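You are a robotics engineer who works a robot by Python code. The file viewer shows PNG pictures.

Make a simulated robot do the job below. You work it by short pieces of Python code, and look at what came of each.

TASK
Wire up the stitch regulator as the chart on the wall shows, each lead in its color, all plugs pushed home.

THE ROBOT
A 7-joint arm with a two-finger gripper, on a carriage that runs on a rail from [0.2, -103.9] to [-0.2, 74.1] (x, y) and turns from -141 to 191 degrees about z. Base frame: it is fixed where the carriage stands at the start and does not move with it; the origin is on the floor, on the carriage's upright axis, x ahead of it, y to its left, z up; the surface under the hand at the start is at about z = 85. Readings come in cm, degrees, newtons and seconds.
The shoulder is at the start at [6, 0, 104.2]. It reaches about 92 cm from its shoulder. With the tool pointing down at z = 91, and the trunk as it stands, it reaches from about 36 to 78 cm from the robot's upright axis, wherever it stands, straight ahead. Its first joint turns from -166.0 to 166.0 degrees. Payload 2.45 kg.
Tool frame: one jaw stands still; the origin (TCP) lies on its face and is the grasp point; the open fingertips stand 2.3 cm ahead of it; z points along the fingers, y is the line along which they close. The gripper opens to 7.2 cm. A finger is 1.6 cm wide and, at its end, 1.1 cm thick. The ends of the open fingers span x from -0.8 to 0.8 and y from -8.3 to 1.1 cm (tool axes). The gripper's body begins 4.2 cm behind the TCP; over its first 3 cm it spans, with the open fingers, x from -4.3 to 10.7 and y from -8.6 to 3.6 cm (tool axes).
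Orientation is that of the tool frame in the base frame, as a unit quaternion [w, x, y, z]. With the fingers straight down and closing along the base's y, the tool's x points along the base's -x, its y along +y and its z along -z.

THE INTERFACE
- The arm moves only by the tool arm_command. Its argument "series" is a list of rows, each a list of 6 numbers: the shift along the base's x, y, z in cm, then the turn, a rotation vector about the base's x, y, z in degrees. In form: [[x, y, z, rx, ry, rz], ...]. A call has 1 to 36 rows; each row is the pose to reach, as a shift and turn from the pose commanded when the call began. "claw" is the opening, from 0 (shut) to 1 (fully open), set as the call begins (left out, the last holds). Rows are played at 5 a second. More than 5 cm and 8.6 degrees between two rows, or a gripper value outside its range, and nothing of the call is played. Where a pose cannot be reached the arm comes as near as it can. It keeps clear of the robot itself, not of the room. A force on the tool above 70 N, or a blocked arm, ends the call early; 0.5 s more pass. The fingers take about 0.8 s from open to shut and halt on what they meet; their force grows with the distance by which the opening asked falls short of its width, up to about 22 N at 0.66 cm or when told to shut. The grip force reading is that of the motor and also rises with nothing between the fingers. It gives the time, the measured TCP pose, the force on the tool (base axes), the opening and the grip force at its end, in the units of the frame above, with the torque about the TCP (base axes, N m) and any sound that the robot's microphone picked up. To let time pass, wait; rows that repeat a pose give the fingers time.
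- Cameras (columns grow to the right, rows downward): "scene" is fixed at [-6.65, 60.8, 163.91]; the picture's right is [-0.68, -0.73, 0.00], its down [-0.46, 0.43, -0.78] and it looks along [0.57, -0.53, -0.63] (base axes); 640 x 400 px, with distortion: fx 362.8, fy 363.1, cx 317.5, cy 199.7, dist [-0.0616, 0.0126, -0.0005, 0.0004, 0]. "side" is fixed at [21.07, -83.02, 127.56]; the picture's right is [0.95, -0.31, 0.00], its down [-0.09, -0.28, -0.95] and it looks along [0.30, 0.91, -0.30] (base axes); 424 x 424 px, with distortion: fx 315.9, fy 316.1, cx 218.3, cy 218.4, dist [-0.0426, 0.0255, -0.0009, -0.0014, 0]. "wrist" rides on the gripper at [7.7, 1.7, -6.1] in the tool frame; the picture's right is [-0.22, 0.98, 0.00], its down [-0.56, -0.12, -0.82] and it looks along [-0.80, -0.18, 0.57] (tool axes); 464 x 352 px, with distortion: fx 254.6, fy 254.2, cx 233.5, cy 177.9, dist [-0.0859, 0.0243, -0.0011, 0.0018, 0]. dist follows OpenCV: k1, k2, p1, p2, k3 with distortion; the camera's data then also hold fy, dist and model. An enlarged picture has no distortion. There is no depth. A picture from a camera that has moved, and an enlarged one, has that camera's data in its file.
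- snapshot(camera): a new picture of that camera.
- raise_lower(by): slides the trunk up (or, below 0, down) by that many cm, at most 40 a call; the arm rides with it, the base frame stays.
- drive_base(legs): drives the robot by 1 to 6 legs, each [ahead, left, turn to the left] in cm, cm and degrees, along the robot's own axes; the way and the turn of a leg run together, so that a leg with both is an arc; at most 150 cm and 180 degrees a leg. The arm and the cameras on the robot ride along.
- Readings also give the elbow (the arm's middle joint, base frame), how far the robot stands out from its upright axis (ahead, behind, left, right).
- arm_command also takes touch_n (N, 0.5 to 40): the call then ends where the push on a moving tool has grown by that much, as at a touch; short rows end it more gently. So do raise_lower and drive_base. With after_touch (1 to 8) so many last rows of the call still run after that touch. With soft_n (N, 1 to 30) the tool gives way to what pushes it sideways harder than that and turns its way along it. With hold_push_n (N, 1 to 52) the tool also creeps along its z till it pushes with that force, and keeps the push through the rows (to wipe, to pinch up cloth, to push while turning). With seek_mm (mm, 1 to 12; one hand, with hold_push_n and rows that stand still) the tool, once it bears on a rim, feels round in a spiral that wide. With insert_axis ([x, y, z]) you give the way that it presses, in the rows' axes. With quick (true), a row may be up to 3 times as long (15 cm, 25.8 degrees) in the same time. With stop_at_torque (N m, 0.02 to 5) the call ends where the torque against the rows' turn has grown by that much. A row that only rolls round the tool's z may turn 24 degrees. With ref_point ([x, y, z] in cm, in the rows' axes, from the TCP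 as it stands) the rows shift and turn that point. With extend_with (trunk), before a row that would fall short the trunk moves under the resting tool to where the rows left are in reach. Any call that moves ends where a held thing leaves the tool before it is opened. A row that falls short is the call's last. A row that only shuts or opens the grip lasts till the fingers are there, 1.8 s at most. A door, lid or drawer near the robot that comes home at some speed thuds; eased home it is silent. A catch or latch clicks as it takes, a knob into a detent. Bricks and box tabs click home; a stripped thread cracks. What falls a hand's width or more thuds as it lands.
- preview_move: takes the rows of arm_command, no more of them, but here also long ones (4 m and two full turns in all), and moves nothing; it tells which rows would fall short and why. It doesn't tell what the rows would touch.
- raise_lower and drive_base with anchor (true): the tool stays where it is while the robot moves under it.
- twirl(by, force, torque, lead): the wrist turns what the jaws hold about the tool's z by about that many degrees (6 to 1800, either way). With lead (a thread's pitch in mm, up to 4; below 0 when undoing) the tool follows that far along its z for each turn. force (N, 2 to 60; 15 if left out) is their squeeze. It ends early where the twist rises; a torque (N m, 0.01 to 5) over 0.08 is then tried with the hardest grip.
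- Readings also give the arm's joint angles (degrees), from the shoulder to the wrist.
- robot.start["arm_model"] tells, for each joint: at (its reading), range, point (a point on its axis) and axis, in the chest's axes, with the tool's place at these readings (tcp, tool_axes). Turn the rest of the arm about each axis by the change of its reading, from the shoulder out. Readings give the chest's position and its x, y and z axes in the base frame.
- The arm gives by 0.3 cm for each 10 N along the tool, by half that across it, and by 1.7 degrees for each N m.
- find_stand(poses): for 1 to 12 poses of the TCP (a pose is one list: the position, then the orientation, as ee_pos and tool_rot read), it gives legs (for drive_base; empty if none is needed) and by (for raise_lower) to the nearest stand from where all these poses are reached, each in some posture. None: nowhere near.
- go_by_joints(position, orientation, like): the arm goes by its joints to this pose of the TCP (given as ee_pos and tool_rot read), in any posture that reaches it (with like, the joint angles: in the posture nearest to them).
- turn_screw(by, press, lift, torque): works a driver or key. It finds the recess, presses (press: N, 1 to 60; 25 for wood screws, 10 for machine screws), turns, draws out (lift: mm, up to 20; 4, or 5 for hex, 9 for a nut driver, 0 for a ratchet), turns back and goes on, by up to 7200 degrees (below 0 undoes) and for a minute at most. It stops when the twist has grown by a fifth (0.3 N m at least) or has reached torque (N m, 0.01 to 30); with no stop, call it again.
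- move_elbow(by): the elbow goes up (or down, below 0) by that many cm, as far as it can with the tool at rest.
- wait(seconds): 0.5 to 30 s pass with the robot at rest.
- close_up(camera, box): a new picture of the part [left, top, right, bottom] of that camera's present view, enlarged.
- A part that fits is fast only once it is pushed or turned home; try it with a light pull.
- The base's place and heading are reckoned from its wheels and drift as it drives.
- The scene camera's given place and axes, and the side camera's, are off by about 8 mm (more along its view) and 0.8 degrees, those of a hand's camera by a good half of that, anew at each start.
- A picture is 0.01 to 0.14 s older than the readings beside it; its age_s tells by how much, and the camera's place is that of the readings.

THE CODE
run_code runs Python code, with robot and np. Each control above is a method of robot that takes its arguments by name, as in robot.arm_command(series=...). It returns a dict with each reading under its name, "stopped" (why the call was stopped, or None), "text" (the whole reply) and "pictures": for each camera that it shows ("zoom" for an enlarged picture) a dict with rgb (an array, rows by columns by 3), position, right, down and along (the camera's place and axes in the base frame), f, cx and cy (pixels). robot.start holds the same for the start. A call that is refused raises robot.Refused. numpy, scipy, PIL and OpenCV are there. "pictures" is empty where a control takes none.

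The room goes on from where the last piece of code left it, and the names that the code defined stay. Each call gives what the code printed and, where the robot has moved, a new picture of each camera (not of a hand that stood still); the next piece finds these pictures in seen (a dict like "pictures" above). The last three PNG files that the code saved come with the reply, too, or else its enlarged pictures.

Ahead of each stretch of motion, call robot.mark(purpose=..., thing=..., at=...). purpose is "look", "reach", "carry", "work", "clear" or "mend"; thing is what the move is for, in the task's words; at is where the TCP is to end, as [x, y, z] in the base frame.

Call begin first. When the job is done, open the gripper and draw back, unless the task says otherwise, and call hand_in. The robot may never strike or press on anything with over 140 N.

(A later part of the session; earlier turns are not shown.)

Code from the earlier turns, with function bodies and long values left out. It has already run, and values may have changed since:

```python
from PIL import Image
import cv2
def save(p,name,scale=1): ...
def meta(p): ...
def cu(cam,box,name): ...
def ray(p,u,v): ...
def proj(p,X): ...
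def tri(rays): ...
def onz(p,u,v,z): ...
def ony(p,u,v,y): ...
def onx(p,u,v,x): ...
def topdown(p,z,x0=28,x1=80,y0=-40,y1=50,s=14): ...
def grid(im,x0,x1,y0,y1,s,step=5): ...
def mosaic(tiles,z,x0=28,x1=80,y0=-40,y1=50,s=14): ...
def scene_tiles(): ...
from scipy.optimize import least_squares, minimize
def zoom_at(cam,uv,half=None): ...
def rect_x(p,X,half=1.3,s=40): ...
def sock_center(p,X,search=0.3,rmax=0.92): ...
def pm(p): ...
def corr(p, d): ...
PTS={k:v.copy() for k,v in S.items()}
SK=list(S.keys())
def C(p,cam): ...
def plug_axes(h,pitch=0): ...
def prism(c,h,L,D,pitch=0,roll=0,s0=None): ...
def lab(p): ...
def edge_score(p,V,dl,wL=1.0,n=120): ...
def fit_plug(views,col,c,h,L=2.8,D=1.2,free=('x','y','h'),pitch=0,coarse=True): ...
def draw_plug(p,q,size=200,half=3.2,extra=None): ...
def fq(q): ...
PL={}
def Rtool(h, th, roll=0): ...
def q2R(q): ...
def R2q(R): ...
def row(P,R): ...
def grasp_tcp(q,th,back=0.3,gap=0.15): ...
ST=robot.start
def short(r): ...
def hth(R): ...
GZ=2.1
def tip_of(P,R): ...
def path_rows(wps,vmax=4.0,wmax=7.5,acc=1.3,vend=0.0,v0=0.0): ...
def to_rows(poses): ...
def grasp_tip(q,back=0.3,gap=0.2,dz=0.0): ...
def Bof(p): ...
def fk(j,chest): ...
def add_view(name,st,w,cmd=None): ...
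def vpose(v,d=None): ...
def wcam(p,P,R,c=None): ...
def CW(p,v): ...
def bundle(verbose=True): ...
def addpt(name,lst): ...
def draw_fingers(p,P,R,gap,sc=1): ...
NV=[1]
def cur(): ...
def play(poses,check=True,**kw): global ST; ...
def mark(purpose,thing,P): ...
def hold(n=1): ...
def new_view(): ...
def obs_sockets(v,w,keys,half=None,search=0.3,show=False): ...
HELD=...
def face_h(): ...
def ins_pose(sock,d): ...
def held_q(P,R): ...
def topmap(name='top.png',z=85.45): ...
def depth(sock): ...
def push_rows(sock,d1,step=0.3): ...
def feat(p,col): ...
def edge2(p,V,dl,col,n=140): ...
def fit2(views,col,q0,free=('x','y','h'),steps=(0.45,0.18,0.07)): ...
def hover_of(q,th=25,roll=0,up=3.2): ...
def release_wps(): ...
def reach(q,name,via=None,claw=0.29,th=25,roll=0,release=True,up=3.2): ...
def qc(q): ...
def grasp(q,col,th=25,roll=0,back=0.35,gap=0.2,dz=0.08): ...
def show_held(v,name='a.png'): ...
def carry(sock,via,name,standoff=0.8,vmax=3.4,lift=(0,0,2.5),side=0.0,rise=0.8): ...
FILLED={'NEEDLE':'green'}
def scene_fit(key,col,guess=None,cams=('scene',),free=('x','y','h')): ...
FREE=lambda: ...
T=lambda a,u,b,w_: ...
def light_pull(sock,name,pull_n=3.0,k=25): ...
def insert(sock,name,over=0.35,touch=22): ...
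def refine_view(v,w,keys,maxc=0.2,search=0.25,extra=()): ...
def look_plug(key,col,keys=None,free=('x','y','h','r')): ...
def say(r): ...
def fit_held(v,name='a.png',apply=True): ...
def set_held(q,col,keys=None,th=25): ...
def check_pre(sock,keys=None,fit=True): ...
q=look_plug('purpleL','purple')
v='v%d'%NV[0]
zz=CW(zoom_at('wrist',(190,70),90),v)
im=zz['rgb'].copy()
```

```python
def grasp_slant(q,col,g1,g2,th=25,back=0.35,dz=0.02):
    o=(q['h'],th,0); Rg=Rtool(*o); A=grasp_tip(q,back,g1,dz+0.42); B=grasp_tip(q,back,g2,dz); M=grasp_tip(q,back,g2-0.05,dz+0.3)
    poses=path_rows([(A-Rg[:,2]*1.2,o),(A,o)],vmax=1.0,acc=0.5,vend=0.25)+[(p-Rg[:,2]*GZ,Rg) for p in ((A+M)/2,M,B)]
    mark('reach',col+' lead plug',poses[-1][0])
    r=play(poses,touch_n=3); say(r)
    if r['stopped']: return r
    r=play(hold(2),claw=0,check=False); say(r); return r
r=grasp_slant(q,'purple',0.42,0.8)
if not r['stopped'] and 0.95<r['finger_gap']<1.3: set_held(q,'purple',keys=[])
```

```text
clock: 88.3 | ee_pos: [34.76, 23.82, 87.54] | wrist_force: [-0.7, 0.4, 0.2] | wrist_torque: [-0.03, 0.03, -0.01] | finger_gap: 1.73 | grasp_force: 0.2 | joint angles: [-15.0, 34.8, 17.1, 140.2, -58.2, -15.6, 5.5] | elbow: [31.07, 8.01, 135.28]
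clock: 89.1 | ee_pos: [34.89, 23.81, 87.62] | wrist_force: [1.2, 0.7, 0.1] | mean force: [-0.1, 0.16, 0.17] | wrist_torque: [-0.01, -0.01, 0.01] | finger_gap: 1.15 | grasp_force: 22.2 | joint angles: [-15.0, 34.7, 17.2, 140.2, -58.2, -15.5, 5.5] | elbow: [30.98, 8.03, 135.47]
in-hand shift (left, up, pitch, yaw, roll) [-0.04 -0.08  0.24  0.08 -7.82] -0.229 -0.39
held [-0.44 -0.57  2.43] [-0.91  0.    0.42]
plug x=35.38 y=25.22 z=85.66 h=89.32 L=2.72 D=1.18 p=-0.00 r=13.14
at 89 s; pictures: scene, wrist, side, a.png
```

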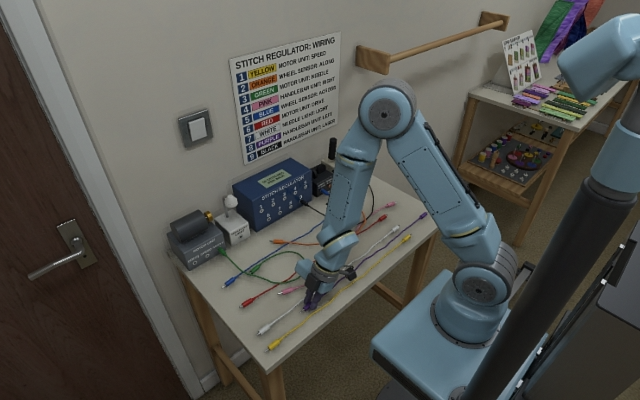

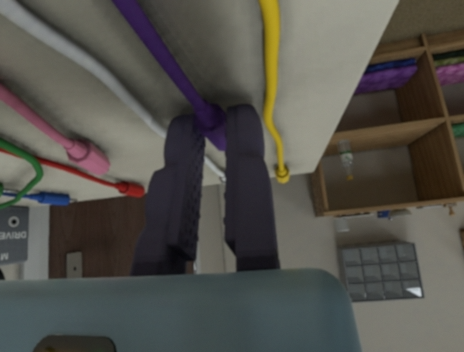

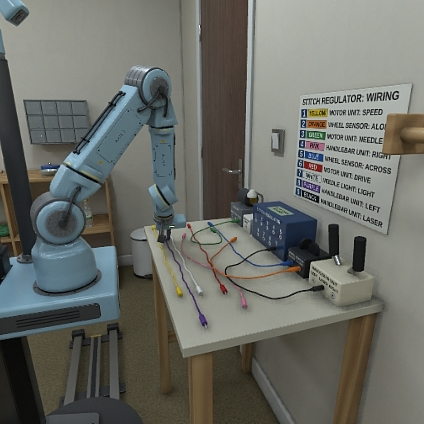

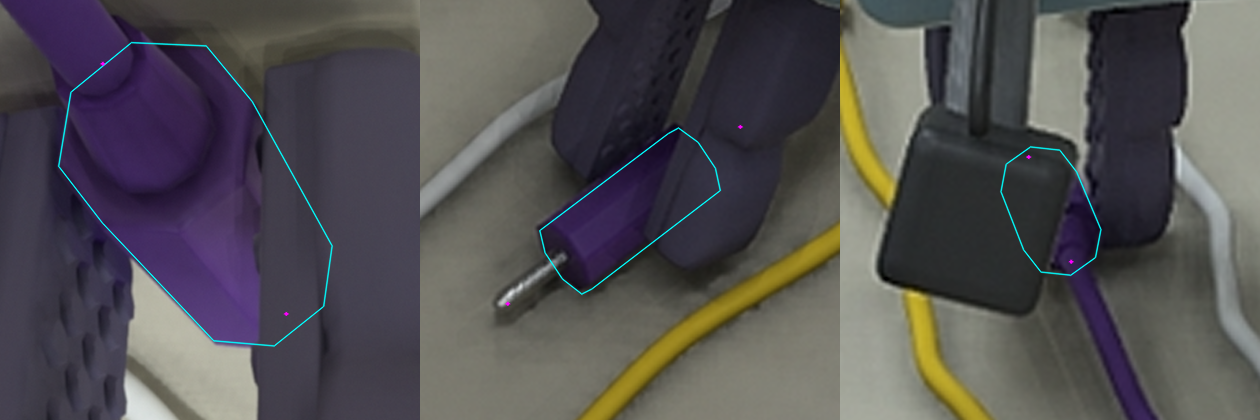

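```python
r=carry('8',[((45,20,95),55),((56,8,94),8)],'purple lead plug to regulator socket 8',lift=(0.3,0,2.5),side=0.1,rise=1.0)
v,za,zs_=check_pre('8'); topmap()
```

```text
19 rows
clock: 93.5 | ee_pos: [62.14, 5.06, 89.87] | wrist_force: [-0.3, 0.1, -0.4] | wrist_torque: [0.0, 0.01, -0.01] | finger_gap: 1.15 | grasp_force: 21.8 | joint angles: [0.8, 40.8, 9.0, 109.9, -63.4, 10.1, 60.6] | elbow: [35.39, 0.29, 132.59]
view v19 ['2', '3', '6', '7'] [ 0.01 -0.05  0.06  0.05 -0.01 -0.01] res 0.5
in-hand shift (left, up, pitch, yaw, roll) [-0.    0.    0.11  0.49 -0.82] -0.466 -0.479
plug x=63.51 y=4.50 z=87.94 h=0.44 L=2.72 D=1.18 p=0.34 r=12.32
socket [67.1   4.59 87.88]
at 94 s; pictures: scene, wrist, side, a.png, top.png
```

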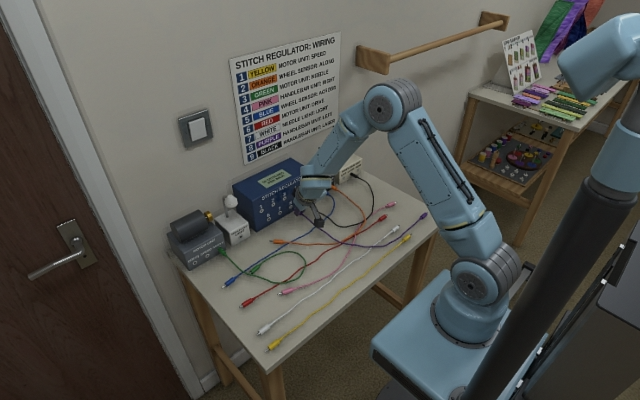

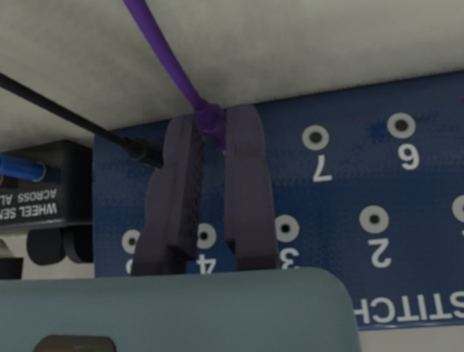

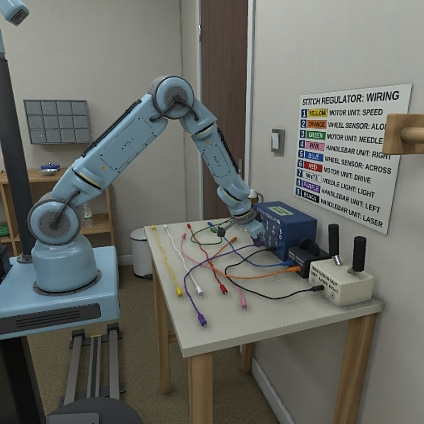

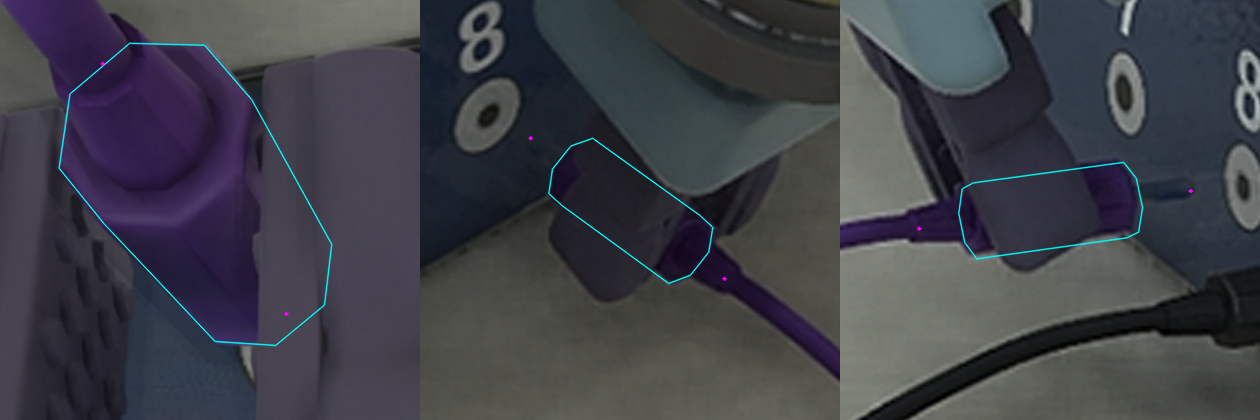

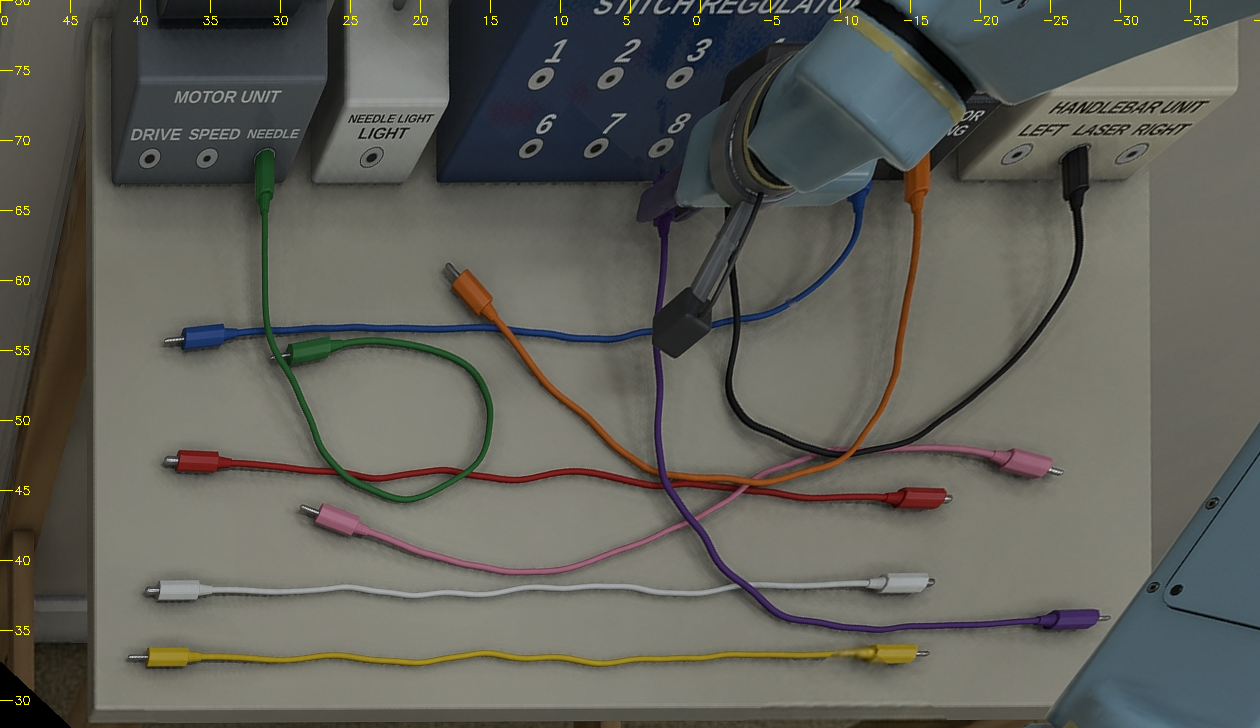

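```python
ok=insert('8','purple lead plug in socket 8')
if ok and ST['mean force'][0]>1:
    q=scene_fit('purpleR','purple')
    r=reach(PL['purpleR'],'purple lead plug',via=[((54,-2,96),(-20,25,0)),((41,-17,95),(-75,25,0))])
    q=look_plug('purpleR','purple')
```

```text
clock: 96.2 | ee_pos: [64.34, 5.12, 89.82] | wrist_force: [-8.9, -2.8, -0.2] | mean force: [-9.01, -2.84, 0.52] | wrist_torque: [-0.04, 0.15, -0.23] | finger_gap: 1.15 | grasp_force: 21.7 | joint angles: [4.3, 43.7, 14.7, 104.2, -61.2, 17.3, 53.3] | elbow: [36.85, -1.39, 130.97] | heard: snap
clock: 97.1 | ee_pos: [64.32, 5.1, 89.78] | wrist_force: [3.0, -2.3, -0.5] | mean force: [2.82, -2.97, -0.38] | wrist_torque: [-0.04, -0.06, -0.06] | finger_gap: 1.15 | grasp_force: 22.0 | joint angles: [3.5, 43.4, 13.5, 104.8, -61.6, 15.7, 54.8] | elbow: [36.84, -1.13, 130.94]
purpleR L=2.72 D=1.19 p=0.00 r=0.00 z=85.74 x=35.65 y=-26.16 h=-86.60 score=0.55
20 rows
clock: 102.2 | ee_pos: [36.33, -23.33, 90.44] | wrist_force: [-0.4, -0.7, 0.2] | wrist_torque: [0.0, 0.0, -0.04] | finger_gap: 2.09 | grasp_force: 0.1 | joint angles: [-5.7, 36.2, -41.3, 138.6, -64.0, -2.1, 124.8] | elbow: [32.47, 0.18, 135.13]
fixed L=2.72 D=1.19 p=0.00 r=0.00 z=85.74 x=35.65 y=-26.16 h=-86.60 score=0.55
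wrist L=2.72 D=1.19 p=0.00 r=30.40 z=85.74 x=35.57 y=-26.12 h=-87.96 score=0.71
view v20 [] [ 0.06 -0.01  0.01 -0.   -0.01  0.01] res 0.5
at 102 s; pictures: scene, wrist, side, b.png, a.png
```

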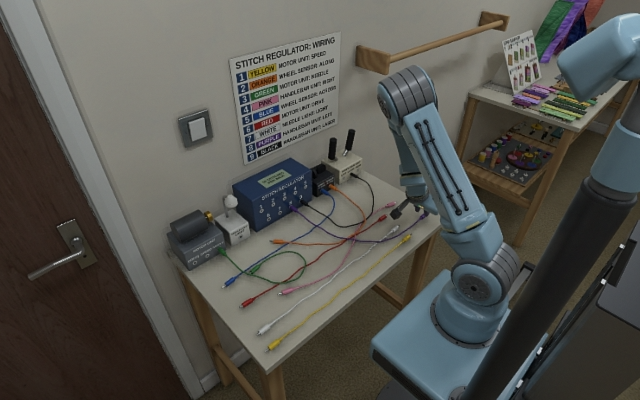

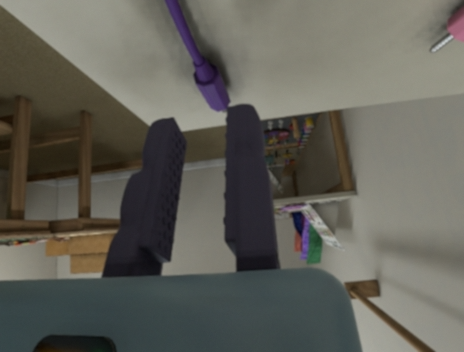

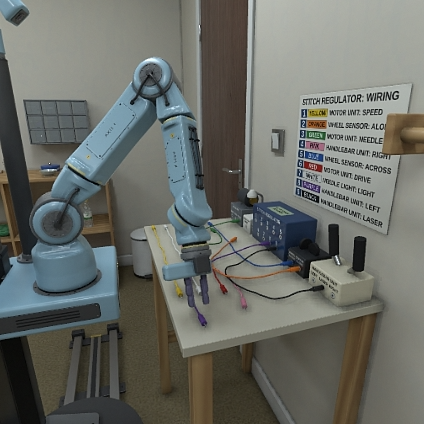

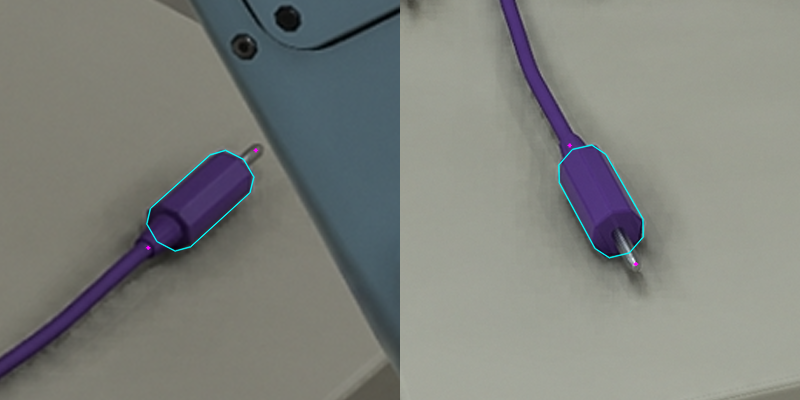

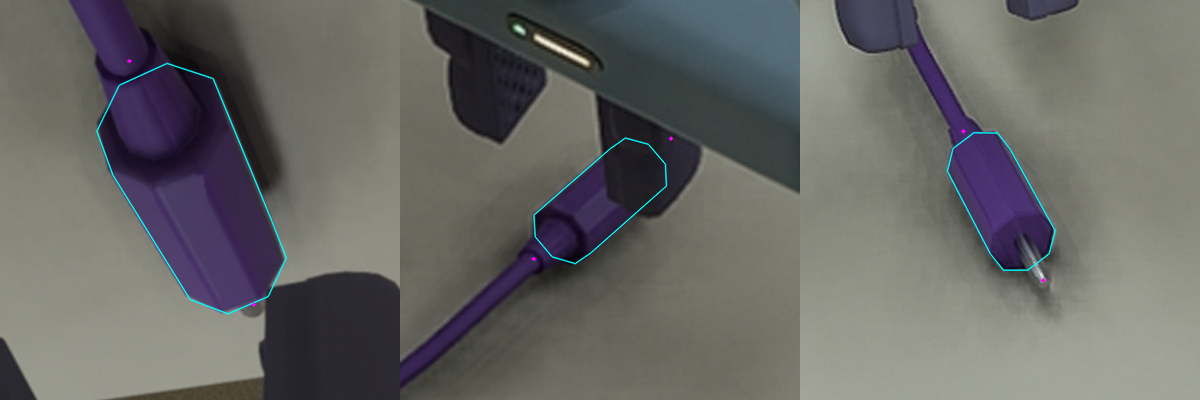

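```python
r=grasp(q,'purple',dz=0.0)
if not r['stopped'] and 0.95<r['finger_gap']<1.3:
    set_held(q,'purple',keys=[])
    r=carry('LEFT',[((43,-24,95),-55),((55,-21,94),-8)],'purple lead plug to HANDLEBAR UNIT: LEFT',lift=(0.2,0.3,2.5),side=0.0,rise=1.0)
    v,za,zs_=check_pre('LEFT'); topmap()
```

```text
clock: 104.3 | ee_pos: [36.29, -24.93, 87.68] | wrist_force: [-0.2, 0.6, -0.4] | wrist_torque: [0.01, -0.01, 0.0] | finger_gap: 2.09 | grasp_force: 0.2 | joint angles: [-7.3, 45.0, -46.9, 137.4, -59.0, -12.3, 127.2] | elbow: [36.87, 1.28, 130.92]
clock: 105.0 | ee_pos: [36.3, -24.93, 87.68] | wrist_force: [-0.4, 0.7, 0.3] | mean force: [-0.06, 0.03, 0.17] | wrist_torque: [-0.03, 0.01, 0.0] | finger_gap: 1.17 | grasp_force: 22.1 | joint angles: [-7.3, 45.0, -47.0, 137.4, -59.0, -12.3, 127.2] | elbow: [36.87, 1.28, 130.92]
in-hand shift (left, up, pitch, yaw, roll) [-0.01 -0.04  0.67 -0.07  7.  ] -0.393 -0.471
held [-0.29 -0.55  2.32] [-0.91 -0.    0.42]
plug x=35.82 y=-26.15 z=85.70 h=-87.37 L=2.72 D=1.18 p=-0.00 r=37.40
18 rows
clock: 108.9 | ee_pos: [62.53, -20.27, 89.49] | wrist_force: [-0.4, 0.7, -0.9] | wrist_torque: [0.0, 0.02, -0.03] | finger_gap: 1.17 | grasp_force: 22.5 | joint angles: [46.2, 50.5, 35.9, 100.9, -63.2, 22.1, 19.9] | elbow: [30.6, -22.52, 127.76]
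view v22 ['RIGHT'] [ 0.05  0.09 -0.04  0.02  0.    0.03] res 0.4
in-hand shift (left, up, pitch, yaw, roll) [-0.02 -0.03  0.28 -0.2  -4.62] -0.378 -0.417
plug x=63.73 y=-20.68 z=87.35 h=0.12 L=2.72 D=1.18 p=-0.06 r=32.77
socket [ 67.23 -20.68  87.26]
at 109 s; pictures: scene, wrist, side, a.png, top.png
```

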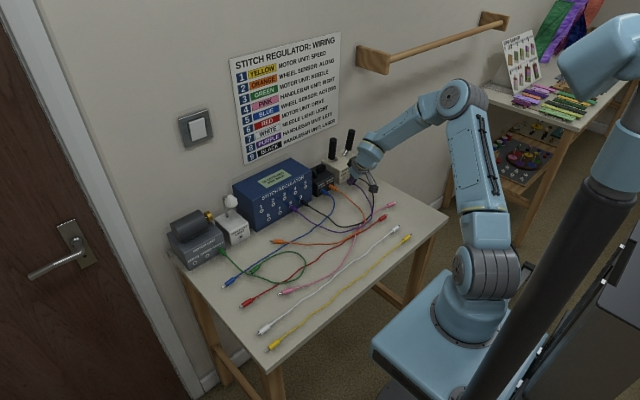

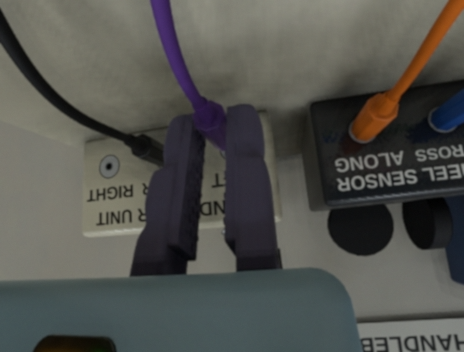

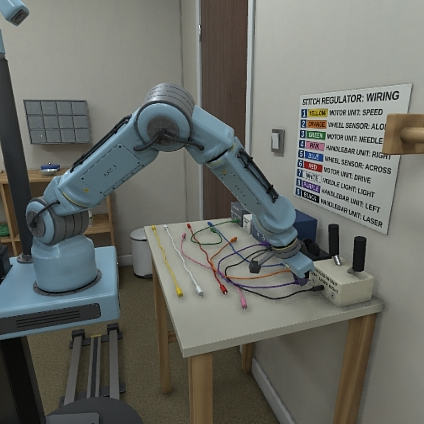

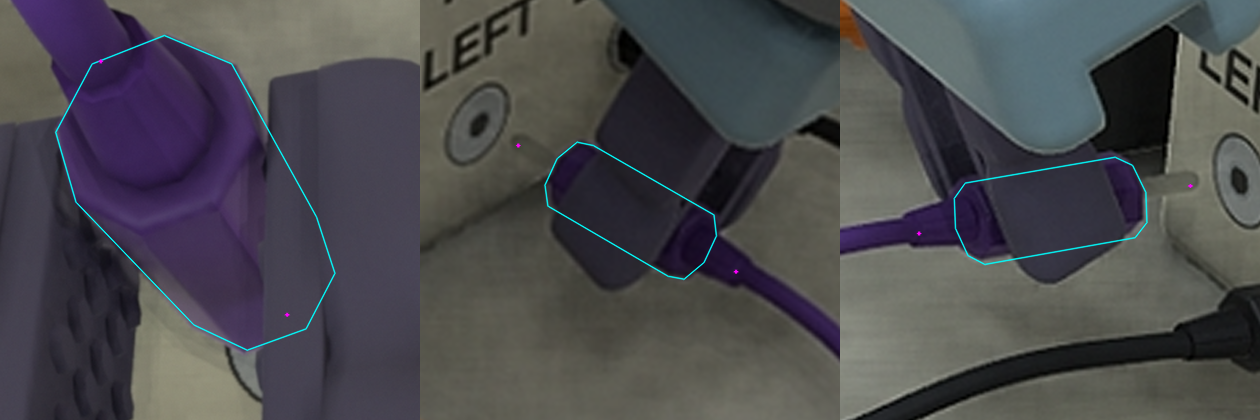

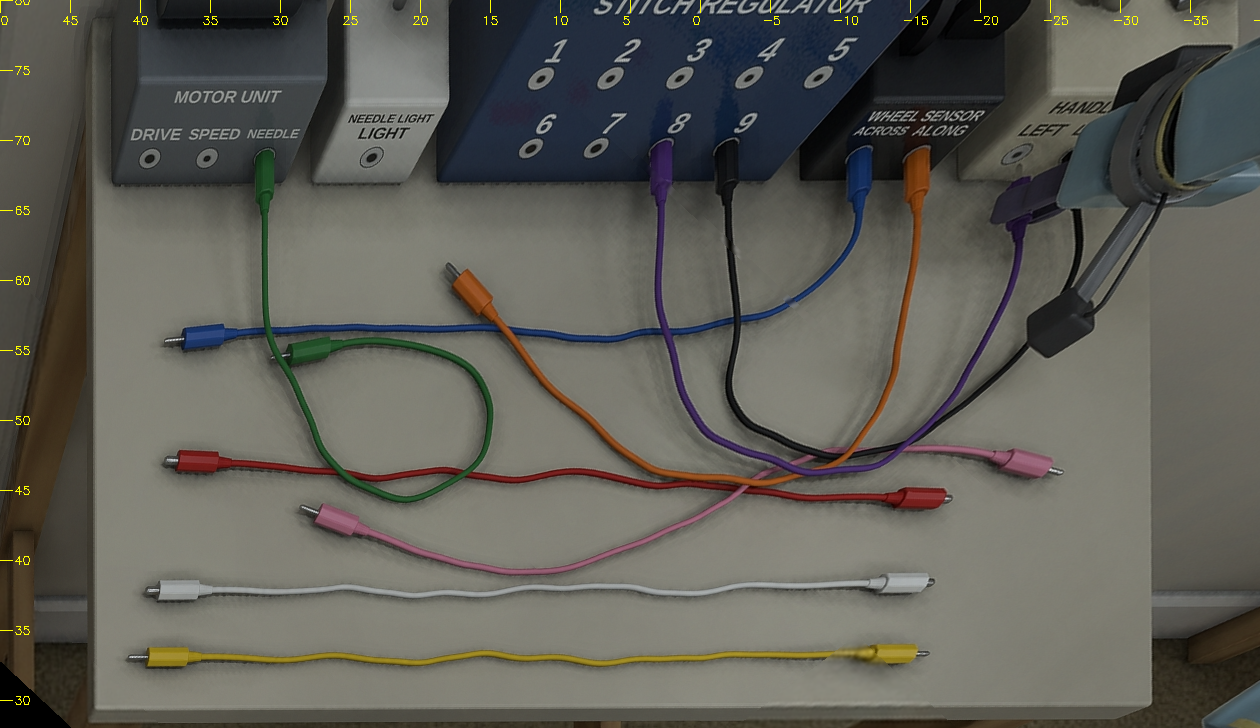

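```python
def fit_held(v,apply=True):
    P,R=vpose(v); qq=held_q(P,R); qq['r']=HELD.get('r',0); col=HELD['col']
    za=CW(zoom_at('wrist',(210,130),50),v); a,l,u=plug_axes(qq['h'],qq['p'])
    def f(x):
        c=qc(qq)+l*x[0]+u*x[1]; V=prism(c,qq['h']+x[3],2.72,1.15,qq['p']+x[2],qq['r']+x[4])
        return -edge2(za,V,7,col)+0.002*((x[0]/.06)**2+(x[1]/.12)**2+(x[2]/1.5)**2+(x[3]/0.7)**2+(x[4]/15)**2)
    s=minimize(f,np.zeros(5),method='Nelder-Mead',options=dict(xatol=0.005,fatol=1e-5,initial_simplex=np.vstack([np.zeros(5),np.diag([.05,.08,2,1,10])])))
    print('in-hand shift (left, up, pitch, yaw, roll)',s.x,round(f(np.zeros(5)),3),round(s.fun,3))
    if apply:
        HELD['c']=HELD['c']+R.T@(l*s.x[0]*0.3+u*(s.x[1]+0.03)*0.7); HELD['r']=qq['r']+s.x[4]
        if abs(s.x[2])>1.5: HELD['a']=R.T@plug_axes(qq['h'],qq['p']+s.x[2])[0]
fit_held(v,apply=False)
HELD['c']=HELD['c']+cur()[1].T@np.array([0,0,0.05])
ok=insert('LEFT','purple lead plug in HANDLEBAR UNIT: LEFT')
if ok and ST['mean force'][0]>1:
    q=scene_fit('pinkL','pink',(42.7,25.9,68))
    r=reach(PL['pinkL'],'pink lead plug',via=[((55,-11,96),(12,25,0)),((44,12,96),(55,25,0))])
    q=look_plug('pinkL','pink')
```

```text
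in-hand shift (left, up, pitch, yaw, roll) [-0.02 -0.    1.28 -0.01  1.47] -0.378 -0.425
clock: 111.3 | ee_pos: [64.74, -20.17, 89.16] | wrist_force: [-8.9, 1.7, 0.2] | mean force: [-8.73, 0.32, 0.49] | wrist_torque: [0.05, 0.16, 0.01] | finger_gap: 1.17 | grasp_force: 21.6 | joint angles: [45.5, 53.3, 37.7, 95.7, -61.9, 26.2, 15.2] | elbow: [31.62, -22.84, 125.55] | heard: snap
clock: 112.1 | ee_pos: [64.72, -20.18, 89.11] | wrist_force: [3.4, 0.1, 1.0] | mean force: [2.53, -0.17, 1.65] | wrist_torque: [-0.02, -0.13, -0.02] | finger_gap: 1.17 | grasp_force: 22.2 | joint angles: [45.4, 52.9, 37.0, 96.4, -62.3, 24.5, 16.6] | elbow: [31.96, -22.74, 125.96]
pinkL L=2.72 D=1.19 p=0.00 r=0.00 z=85.74 x=42.71 y=26.08 h=69.20 score=0.57
20 rows
clock: 117.3 | ee_pos: [40.85, 23.87, 90.58] | wrist_force: [0.4, -0.5, 0.6] | wrist_torque: [0.02, 0.01, 0.0] | finger_gap: 2.08 | grasp_force: 0.0 | joint angles: [-13.3, 31.6, 17.6, 133.9, -65.5, -9.0, 28.8] | elbow: [29.23, 6.89, 136.81]
fixed L=2.72 D=1.19 p=0.00 r=0.00 z=85.74 x=42.71 y=26.08 h=69.20 score=0.57
wrist L=2.72 D=1.19 p=0.00 r=19.15 z=85.74 x=42.64 y=25.98 h=69.19 score=0.79
view v23 ['SPEED'] [ 0.03  0.1  -0.03 -0.03  0.1   0.13] res 1.1
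at 117 s; pictures: scene, wrist, side, b.png, a.png
```

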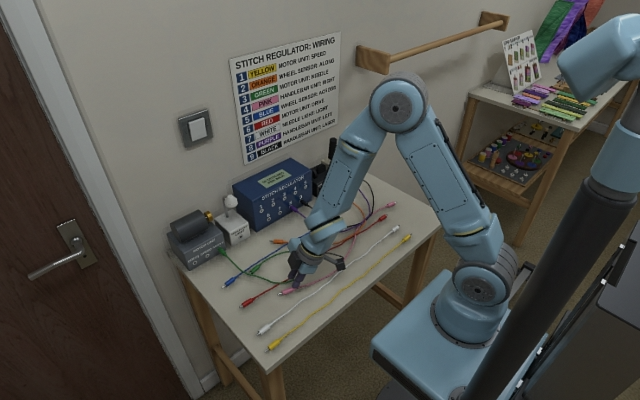

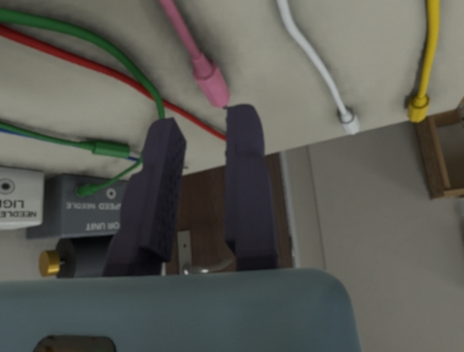

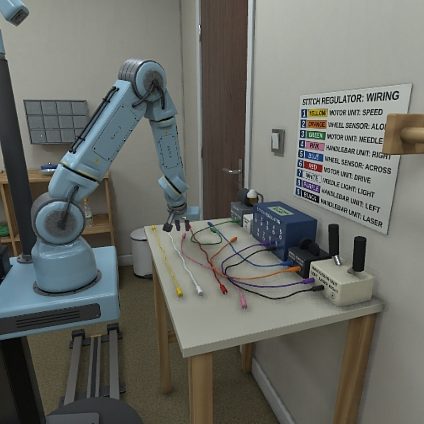

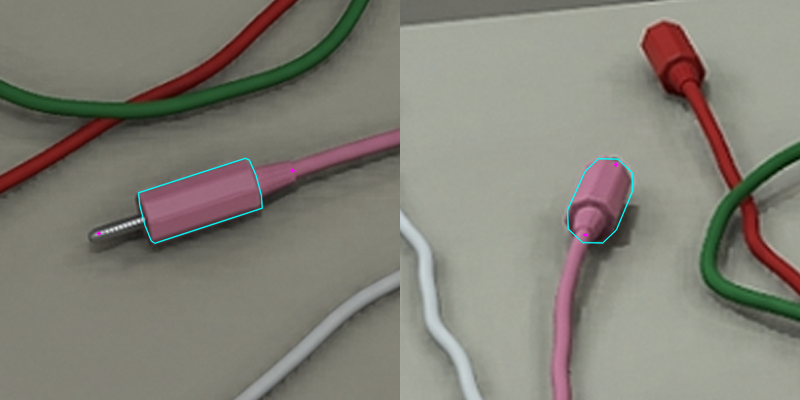

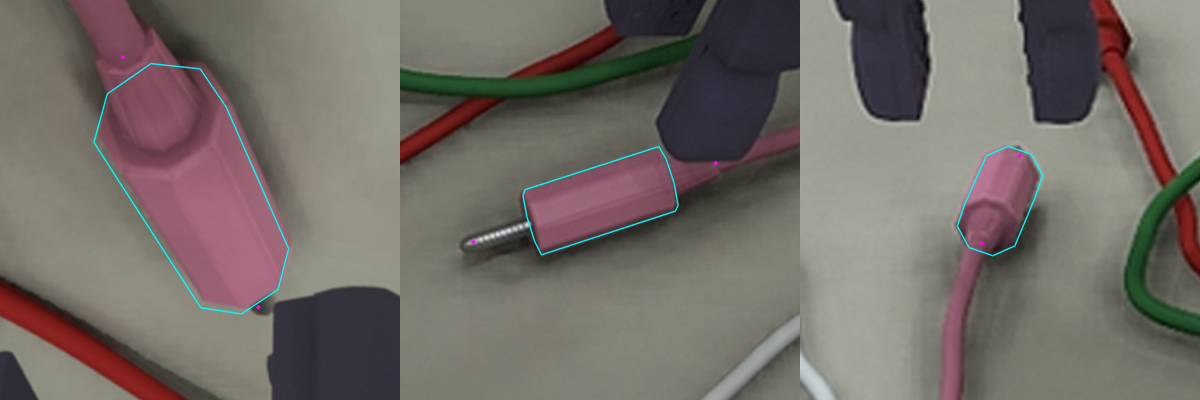

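```python
r=grasp(q,'pink',dz=0.0,gap=0.35)
if not r['stopped'] and 0.95<r['finger_gap']<1.3:
    set_held(q,'pink',keys=[])
    r=carry('4',[((42,14,95),40),((47,3.5,97.5),3),((56,2.9,95.5),0)],'pink lead plug to regulator socket 4',lift=(-0.3,-0.3,2.5),side=0.0,rise=0.6)
    v,za,zs_=check_pre('4'); topmap()
```

```text
clock: 119.3 | ee_pos: [41.36, 25.13, 87.75] | wrist_force: [0.1, -0.8, -0.2] | wrist_torque: [-0.03, 0.0, 0.01] | finger_gap: 2.08 | grasp_force: 0.0 | joint angles: [-22.9, 35.7, 7.4, 132.5, -53.6, -16.0, 22.0] | elbow: [30.61, 10.62, 134.79]
clock: 120.3 | ee_pos: [41.37, 25.13, 87.73] | wrist_force: [0.3, 0.9, 0.0] | mean force: [-0.15, 0.29, 0.03] | wrist_torque: [0.01, 0.0, 0.03] | finger_gap: 1.15 | grasp_force: 22.0 | joint angles: [-22.9, 35.7, 7.4, 132.5, -53.6, -16.1, 22.0] | elbow: [30.61, 10.62, 134.79]
in-hand shift (left, up, pitch, yaw, roll) [-0.03 -0.    0.16  0.29  7.7 ] -0.352 -0.431
held [-0.39 -0.56  2.36] [-0.9   0.    0.43]
plug x=42.31 y=26.24 z=85.76 h=69.06 L=2.72 D=1.18 p=0.00 r=26.86
19 rows
clock: 124.5 | ee_pos: [62.31, 2.85, 94.31] | wrist_force: [0.5, -0.9, 0.6] | wrist_torque: [-0.03, -0.01, -0.02] | finger_gap: 1.15 | grasp_force: 22.2 | joint angles: [8.7, 36.6, 16.4, 109.0, -50.3, 16.8, 40.7] | elbow: [33.12, -2.78, 134.46]
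view v25 ['2', '3', '6', '7'] [-0.01  0.09  0.03  0.04 -0.01  0.01] res 0.3
in-hand shift (left, up, pitch, yaw, roll) [-0.02 -0.03  1.07  0.33  2.77] -0.341 -0.377
plug x=63.55 y=2.41 z=92.43 h=0.38 L=2.72 D=1.18 p=-0.17 r=29.63
socket [67.12  2.35 92.58]
at 125 s; pictures: scene, wrist, side, a.png, top.png
```

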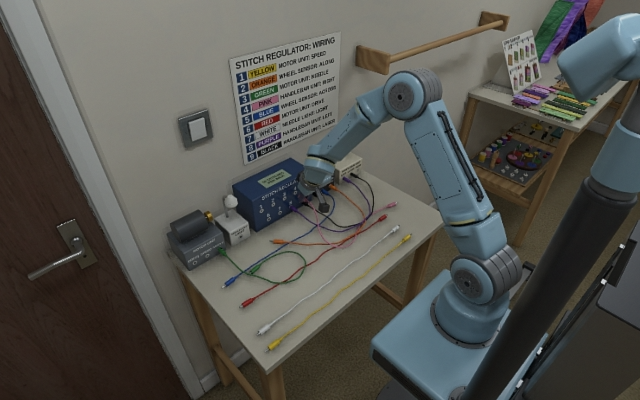

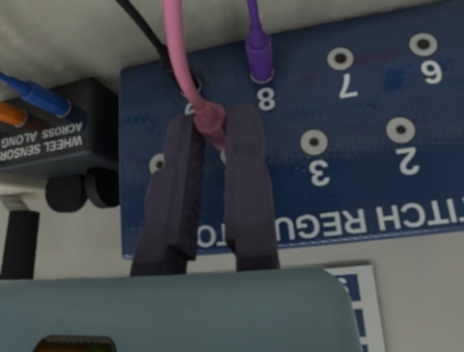

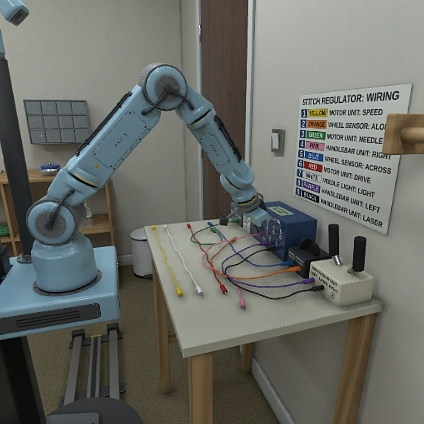

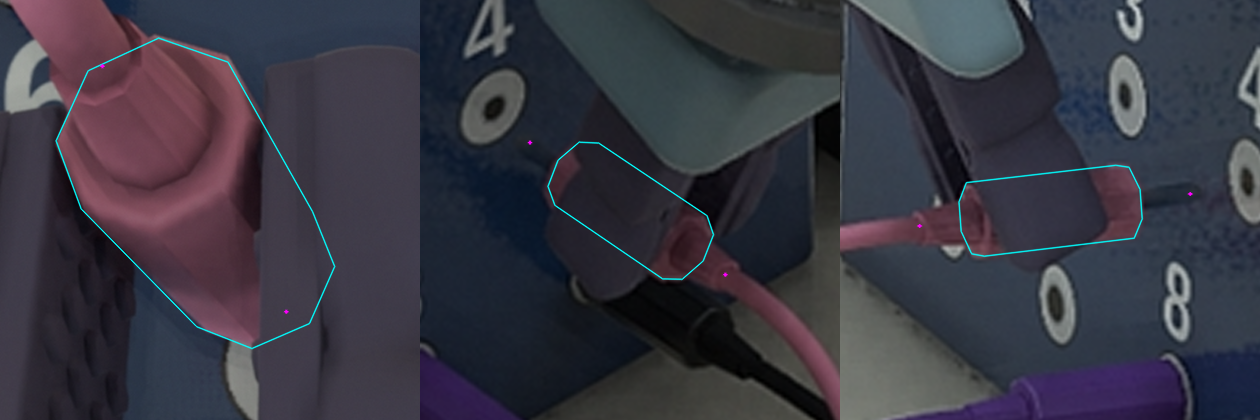

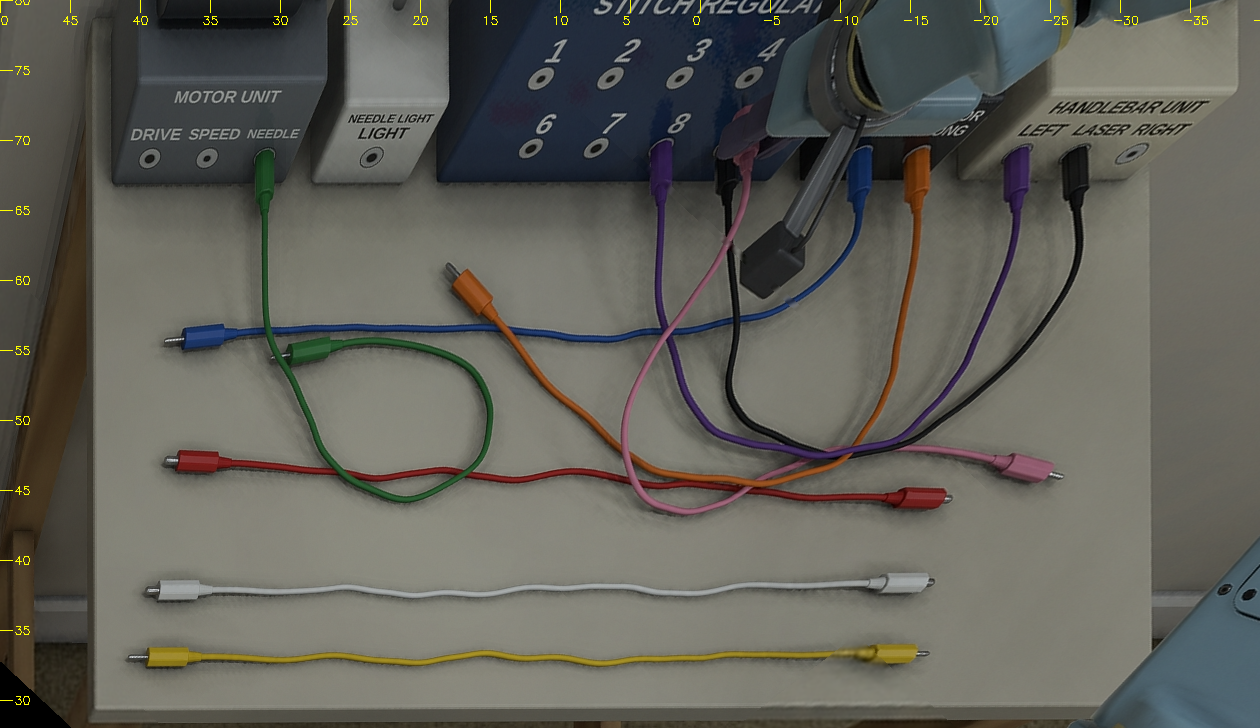

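```python
ok=insert('4','pink lead plug in socket 4')
if ok and ST['mean force'][0]>1:
    q=scene_fit('pinkR','pink',(46.4,-22.8,-108),cams=('scene','side'))
    r=reach(PL['pinkR'],'pink lead plug',via=[((55,-4,98),(-35,25,0)),((49,-15,95),(-92,25,0))])
    q=look_plug('pinkR','pink')
```

```text
clock: 126.9 | ee_pos: [64.38, 2.75, 94.49] | wrist_force: [-12.1, -0.3, -0.8] | mean force: [-11.92, -0.8, -1.31] | wrist_torque: [-0.02, 0.27, -0.13] | finger_gap: 1.15 | grasp_force: 22.5 | joint angles: [10.1, 39.1, 18.9, 103.8, -49.4, 21.5, 36.3] | elbow: [34.22, -3.82, 133.28] | heard: snap
clock: 127.8 | ee_pos: [64.35, 2.73, 94.45] | wrist_force: [2.4, -0.8, -2.4] | mean force: [2.88, -0.21, -2.95] | wrist_torque: [0.01, 0.1, -0.03] | finger_gap: 1.15 | grasp_force: 22.0 | joint angles: [9.6, 38.7, 18.0, 104.5, -49.7, 19.9, 37.4] | elbow: [34.18, -3.7, 133.71]
pinkR L=2.72 D=1.19 p=0.00 r=0.00 z=85.74 x=46.49 y=-23.04 h=-104.30 score=0.59
21 rows
clock: 133.0 | ee_pos: [48.1, -20.77, 90.66] | wrist_force: [0.6, -0.1, 0.1] | wrist_torque: [0.01, 0.0, -0.03] | finger_gap: 2.06 | grasp_force: 0.1 | joint angles: [2.9, 38.7, -18.2, 115.4, -38.4, 33.9, 104.5] | elbow: [34.09, -2.48, 133.57]
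fixed L=2.72 D=1.19 p=0.00 r=0.00 z=85.74 x=46.49 y=-23.04 h=-104.30 score=0.59
wrist L=2.72 D=1.19 p=0.00 r=30.63 z=85.74 x=46.51 y=-22.94 h=-104.55 score=0.43
view v26 [] [ 0.01 -0.03  0.03 -0.01 -0.    0.  ] res 0.3
at 133 s; pictures: scene, wrist, side, b.png, a.png
```

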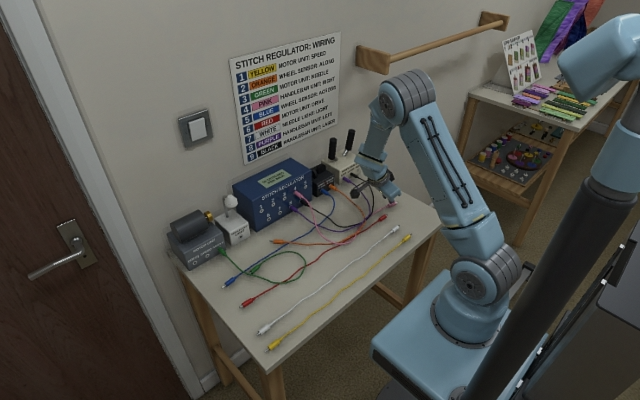

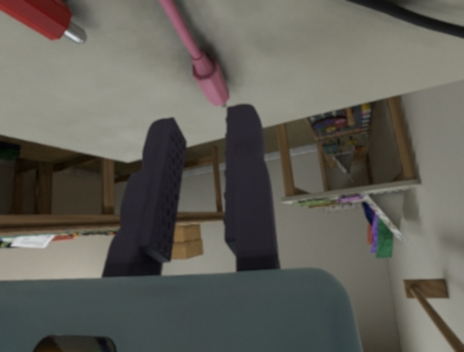

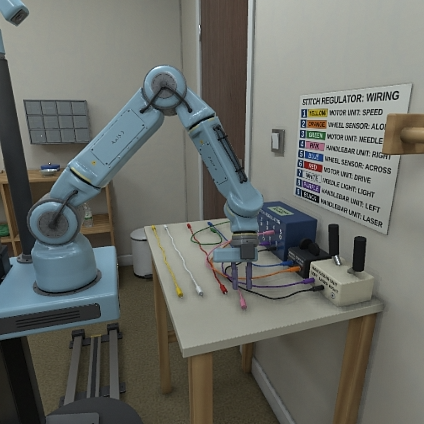

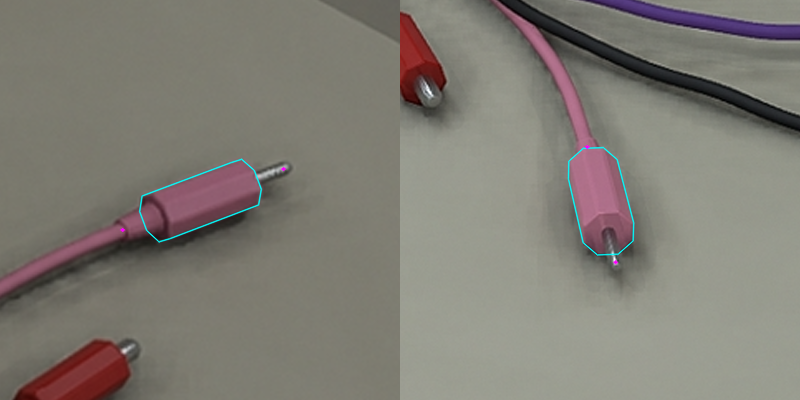

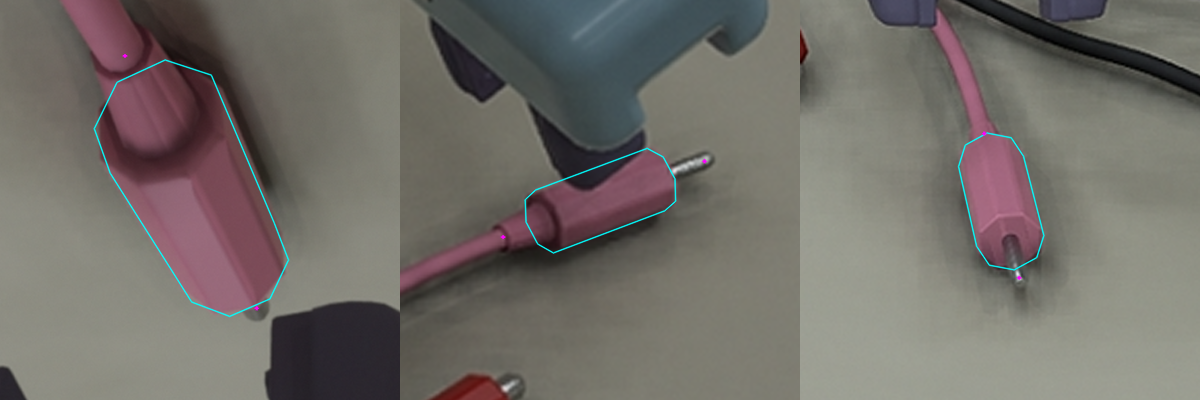

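```python
r=grasp(q,'pink',dz=0.0)
if not r['stopped'] and 0.95<r['finger_gap']<1.3:
    set_held(q,'pink',keys=[])
    r=carry('RIGHT',[((40,-22,93),-98),((43,-23,100),-62),((55,-27.5,96),-8)],'pink lead plug to HANDLEBAR UNIT: RIGHT',lift=(-1.0,0,2.5),side=0.0,rise=1.0)
    v,za,zs_=check_pre('RIGHT'); topmap()
```

```text
clock: 135.0 | ee_pos: [47.69, -22.1, 87.57] | wrist_force: [0.9, 0.2, -0.3] | wrist_torque: [0.04, -0.01, -0.01] | finger_gap: 2.06 | grasp_force: 0.0 | joint angles: [4.3, 42.7, -19.1, 115.5, -37.5, 28.4, 106.8] | elbow: [35.88, -3.4, 131.57]
clock: 135.8 | ee_pos: [47.67, -22.11, 87.55] | wrist_force: [0.0, 0.9, 0.7] | mean force: [0.13, 0.13, 0.11] | wrist_torque: [0.0, 0.0, 0.01] | finger_gap: 1.16 | grasp_force: 21.8 | joint angles: [4.3, 42.7, -19.1, 115.5, -37.5, 28.4, 106.8] | elbow: [35.88, -3.4, 131.57]
in-hand shift (left, up, pitch, yaw, roll) [-0.03 -0.07  0.49  0.47 12.56] -0.194 -0.301
held [-0.31 -0.56  2.23] [-0.91  0.    0.42]
plug x=46.76 y=-23.11 z=85.71 h=-104.49 L=2.72 D=1.18 p=-0.00 r=43.19
23 rows
clock: 140.9 | ee_pos: [62.61, -28.07, 89.14] | wrist_force: [0.3, -0.1, 0.2] | wrist_torque: [0.01, -0.01, 0.02] | finger_gap: 1.16 | grasp_force: 22.2 | joint angles: [49.8, 52.8, 32.0, 92.3, -39.7, 24.2, -10.7] | elbow: [29.7, -24.86, 125.95]
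in-hand shift (left, up, pitch, yaw, roll) [ 0.01 -0.02  0.42  0.52  4.15] -0.268 -0.32
plug x=63.73 y=-28.61 z=87.28 h=0.31 L=2.72 D=1.18 p=-0.24 r=47.34
socket [ 67.25 -28.69  87.26]
at 141 s; pictures: scene, wrist, side, a.png, top.png
```

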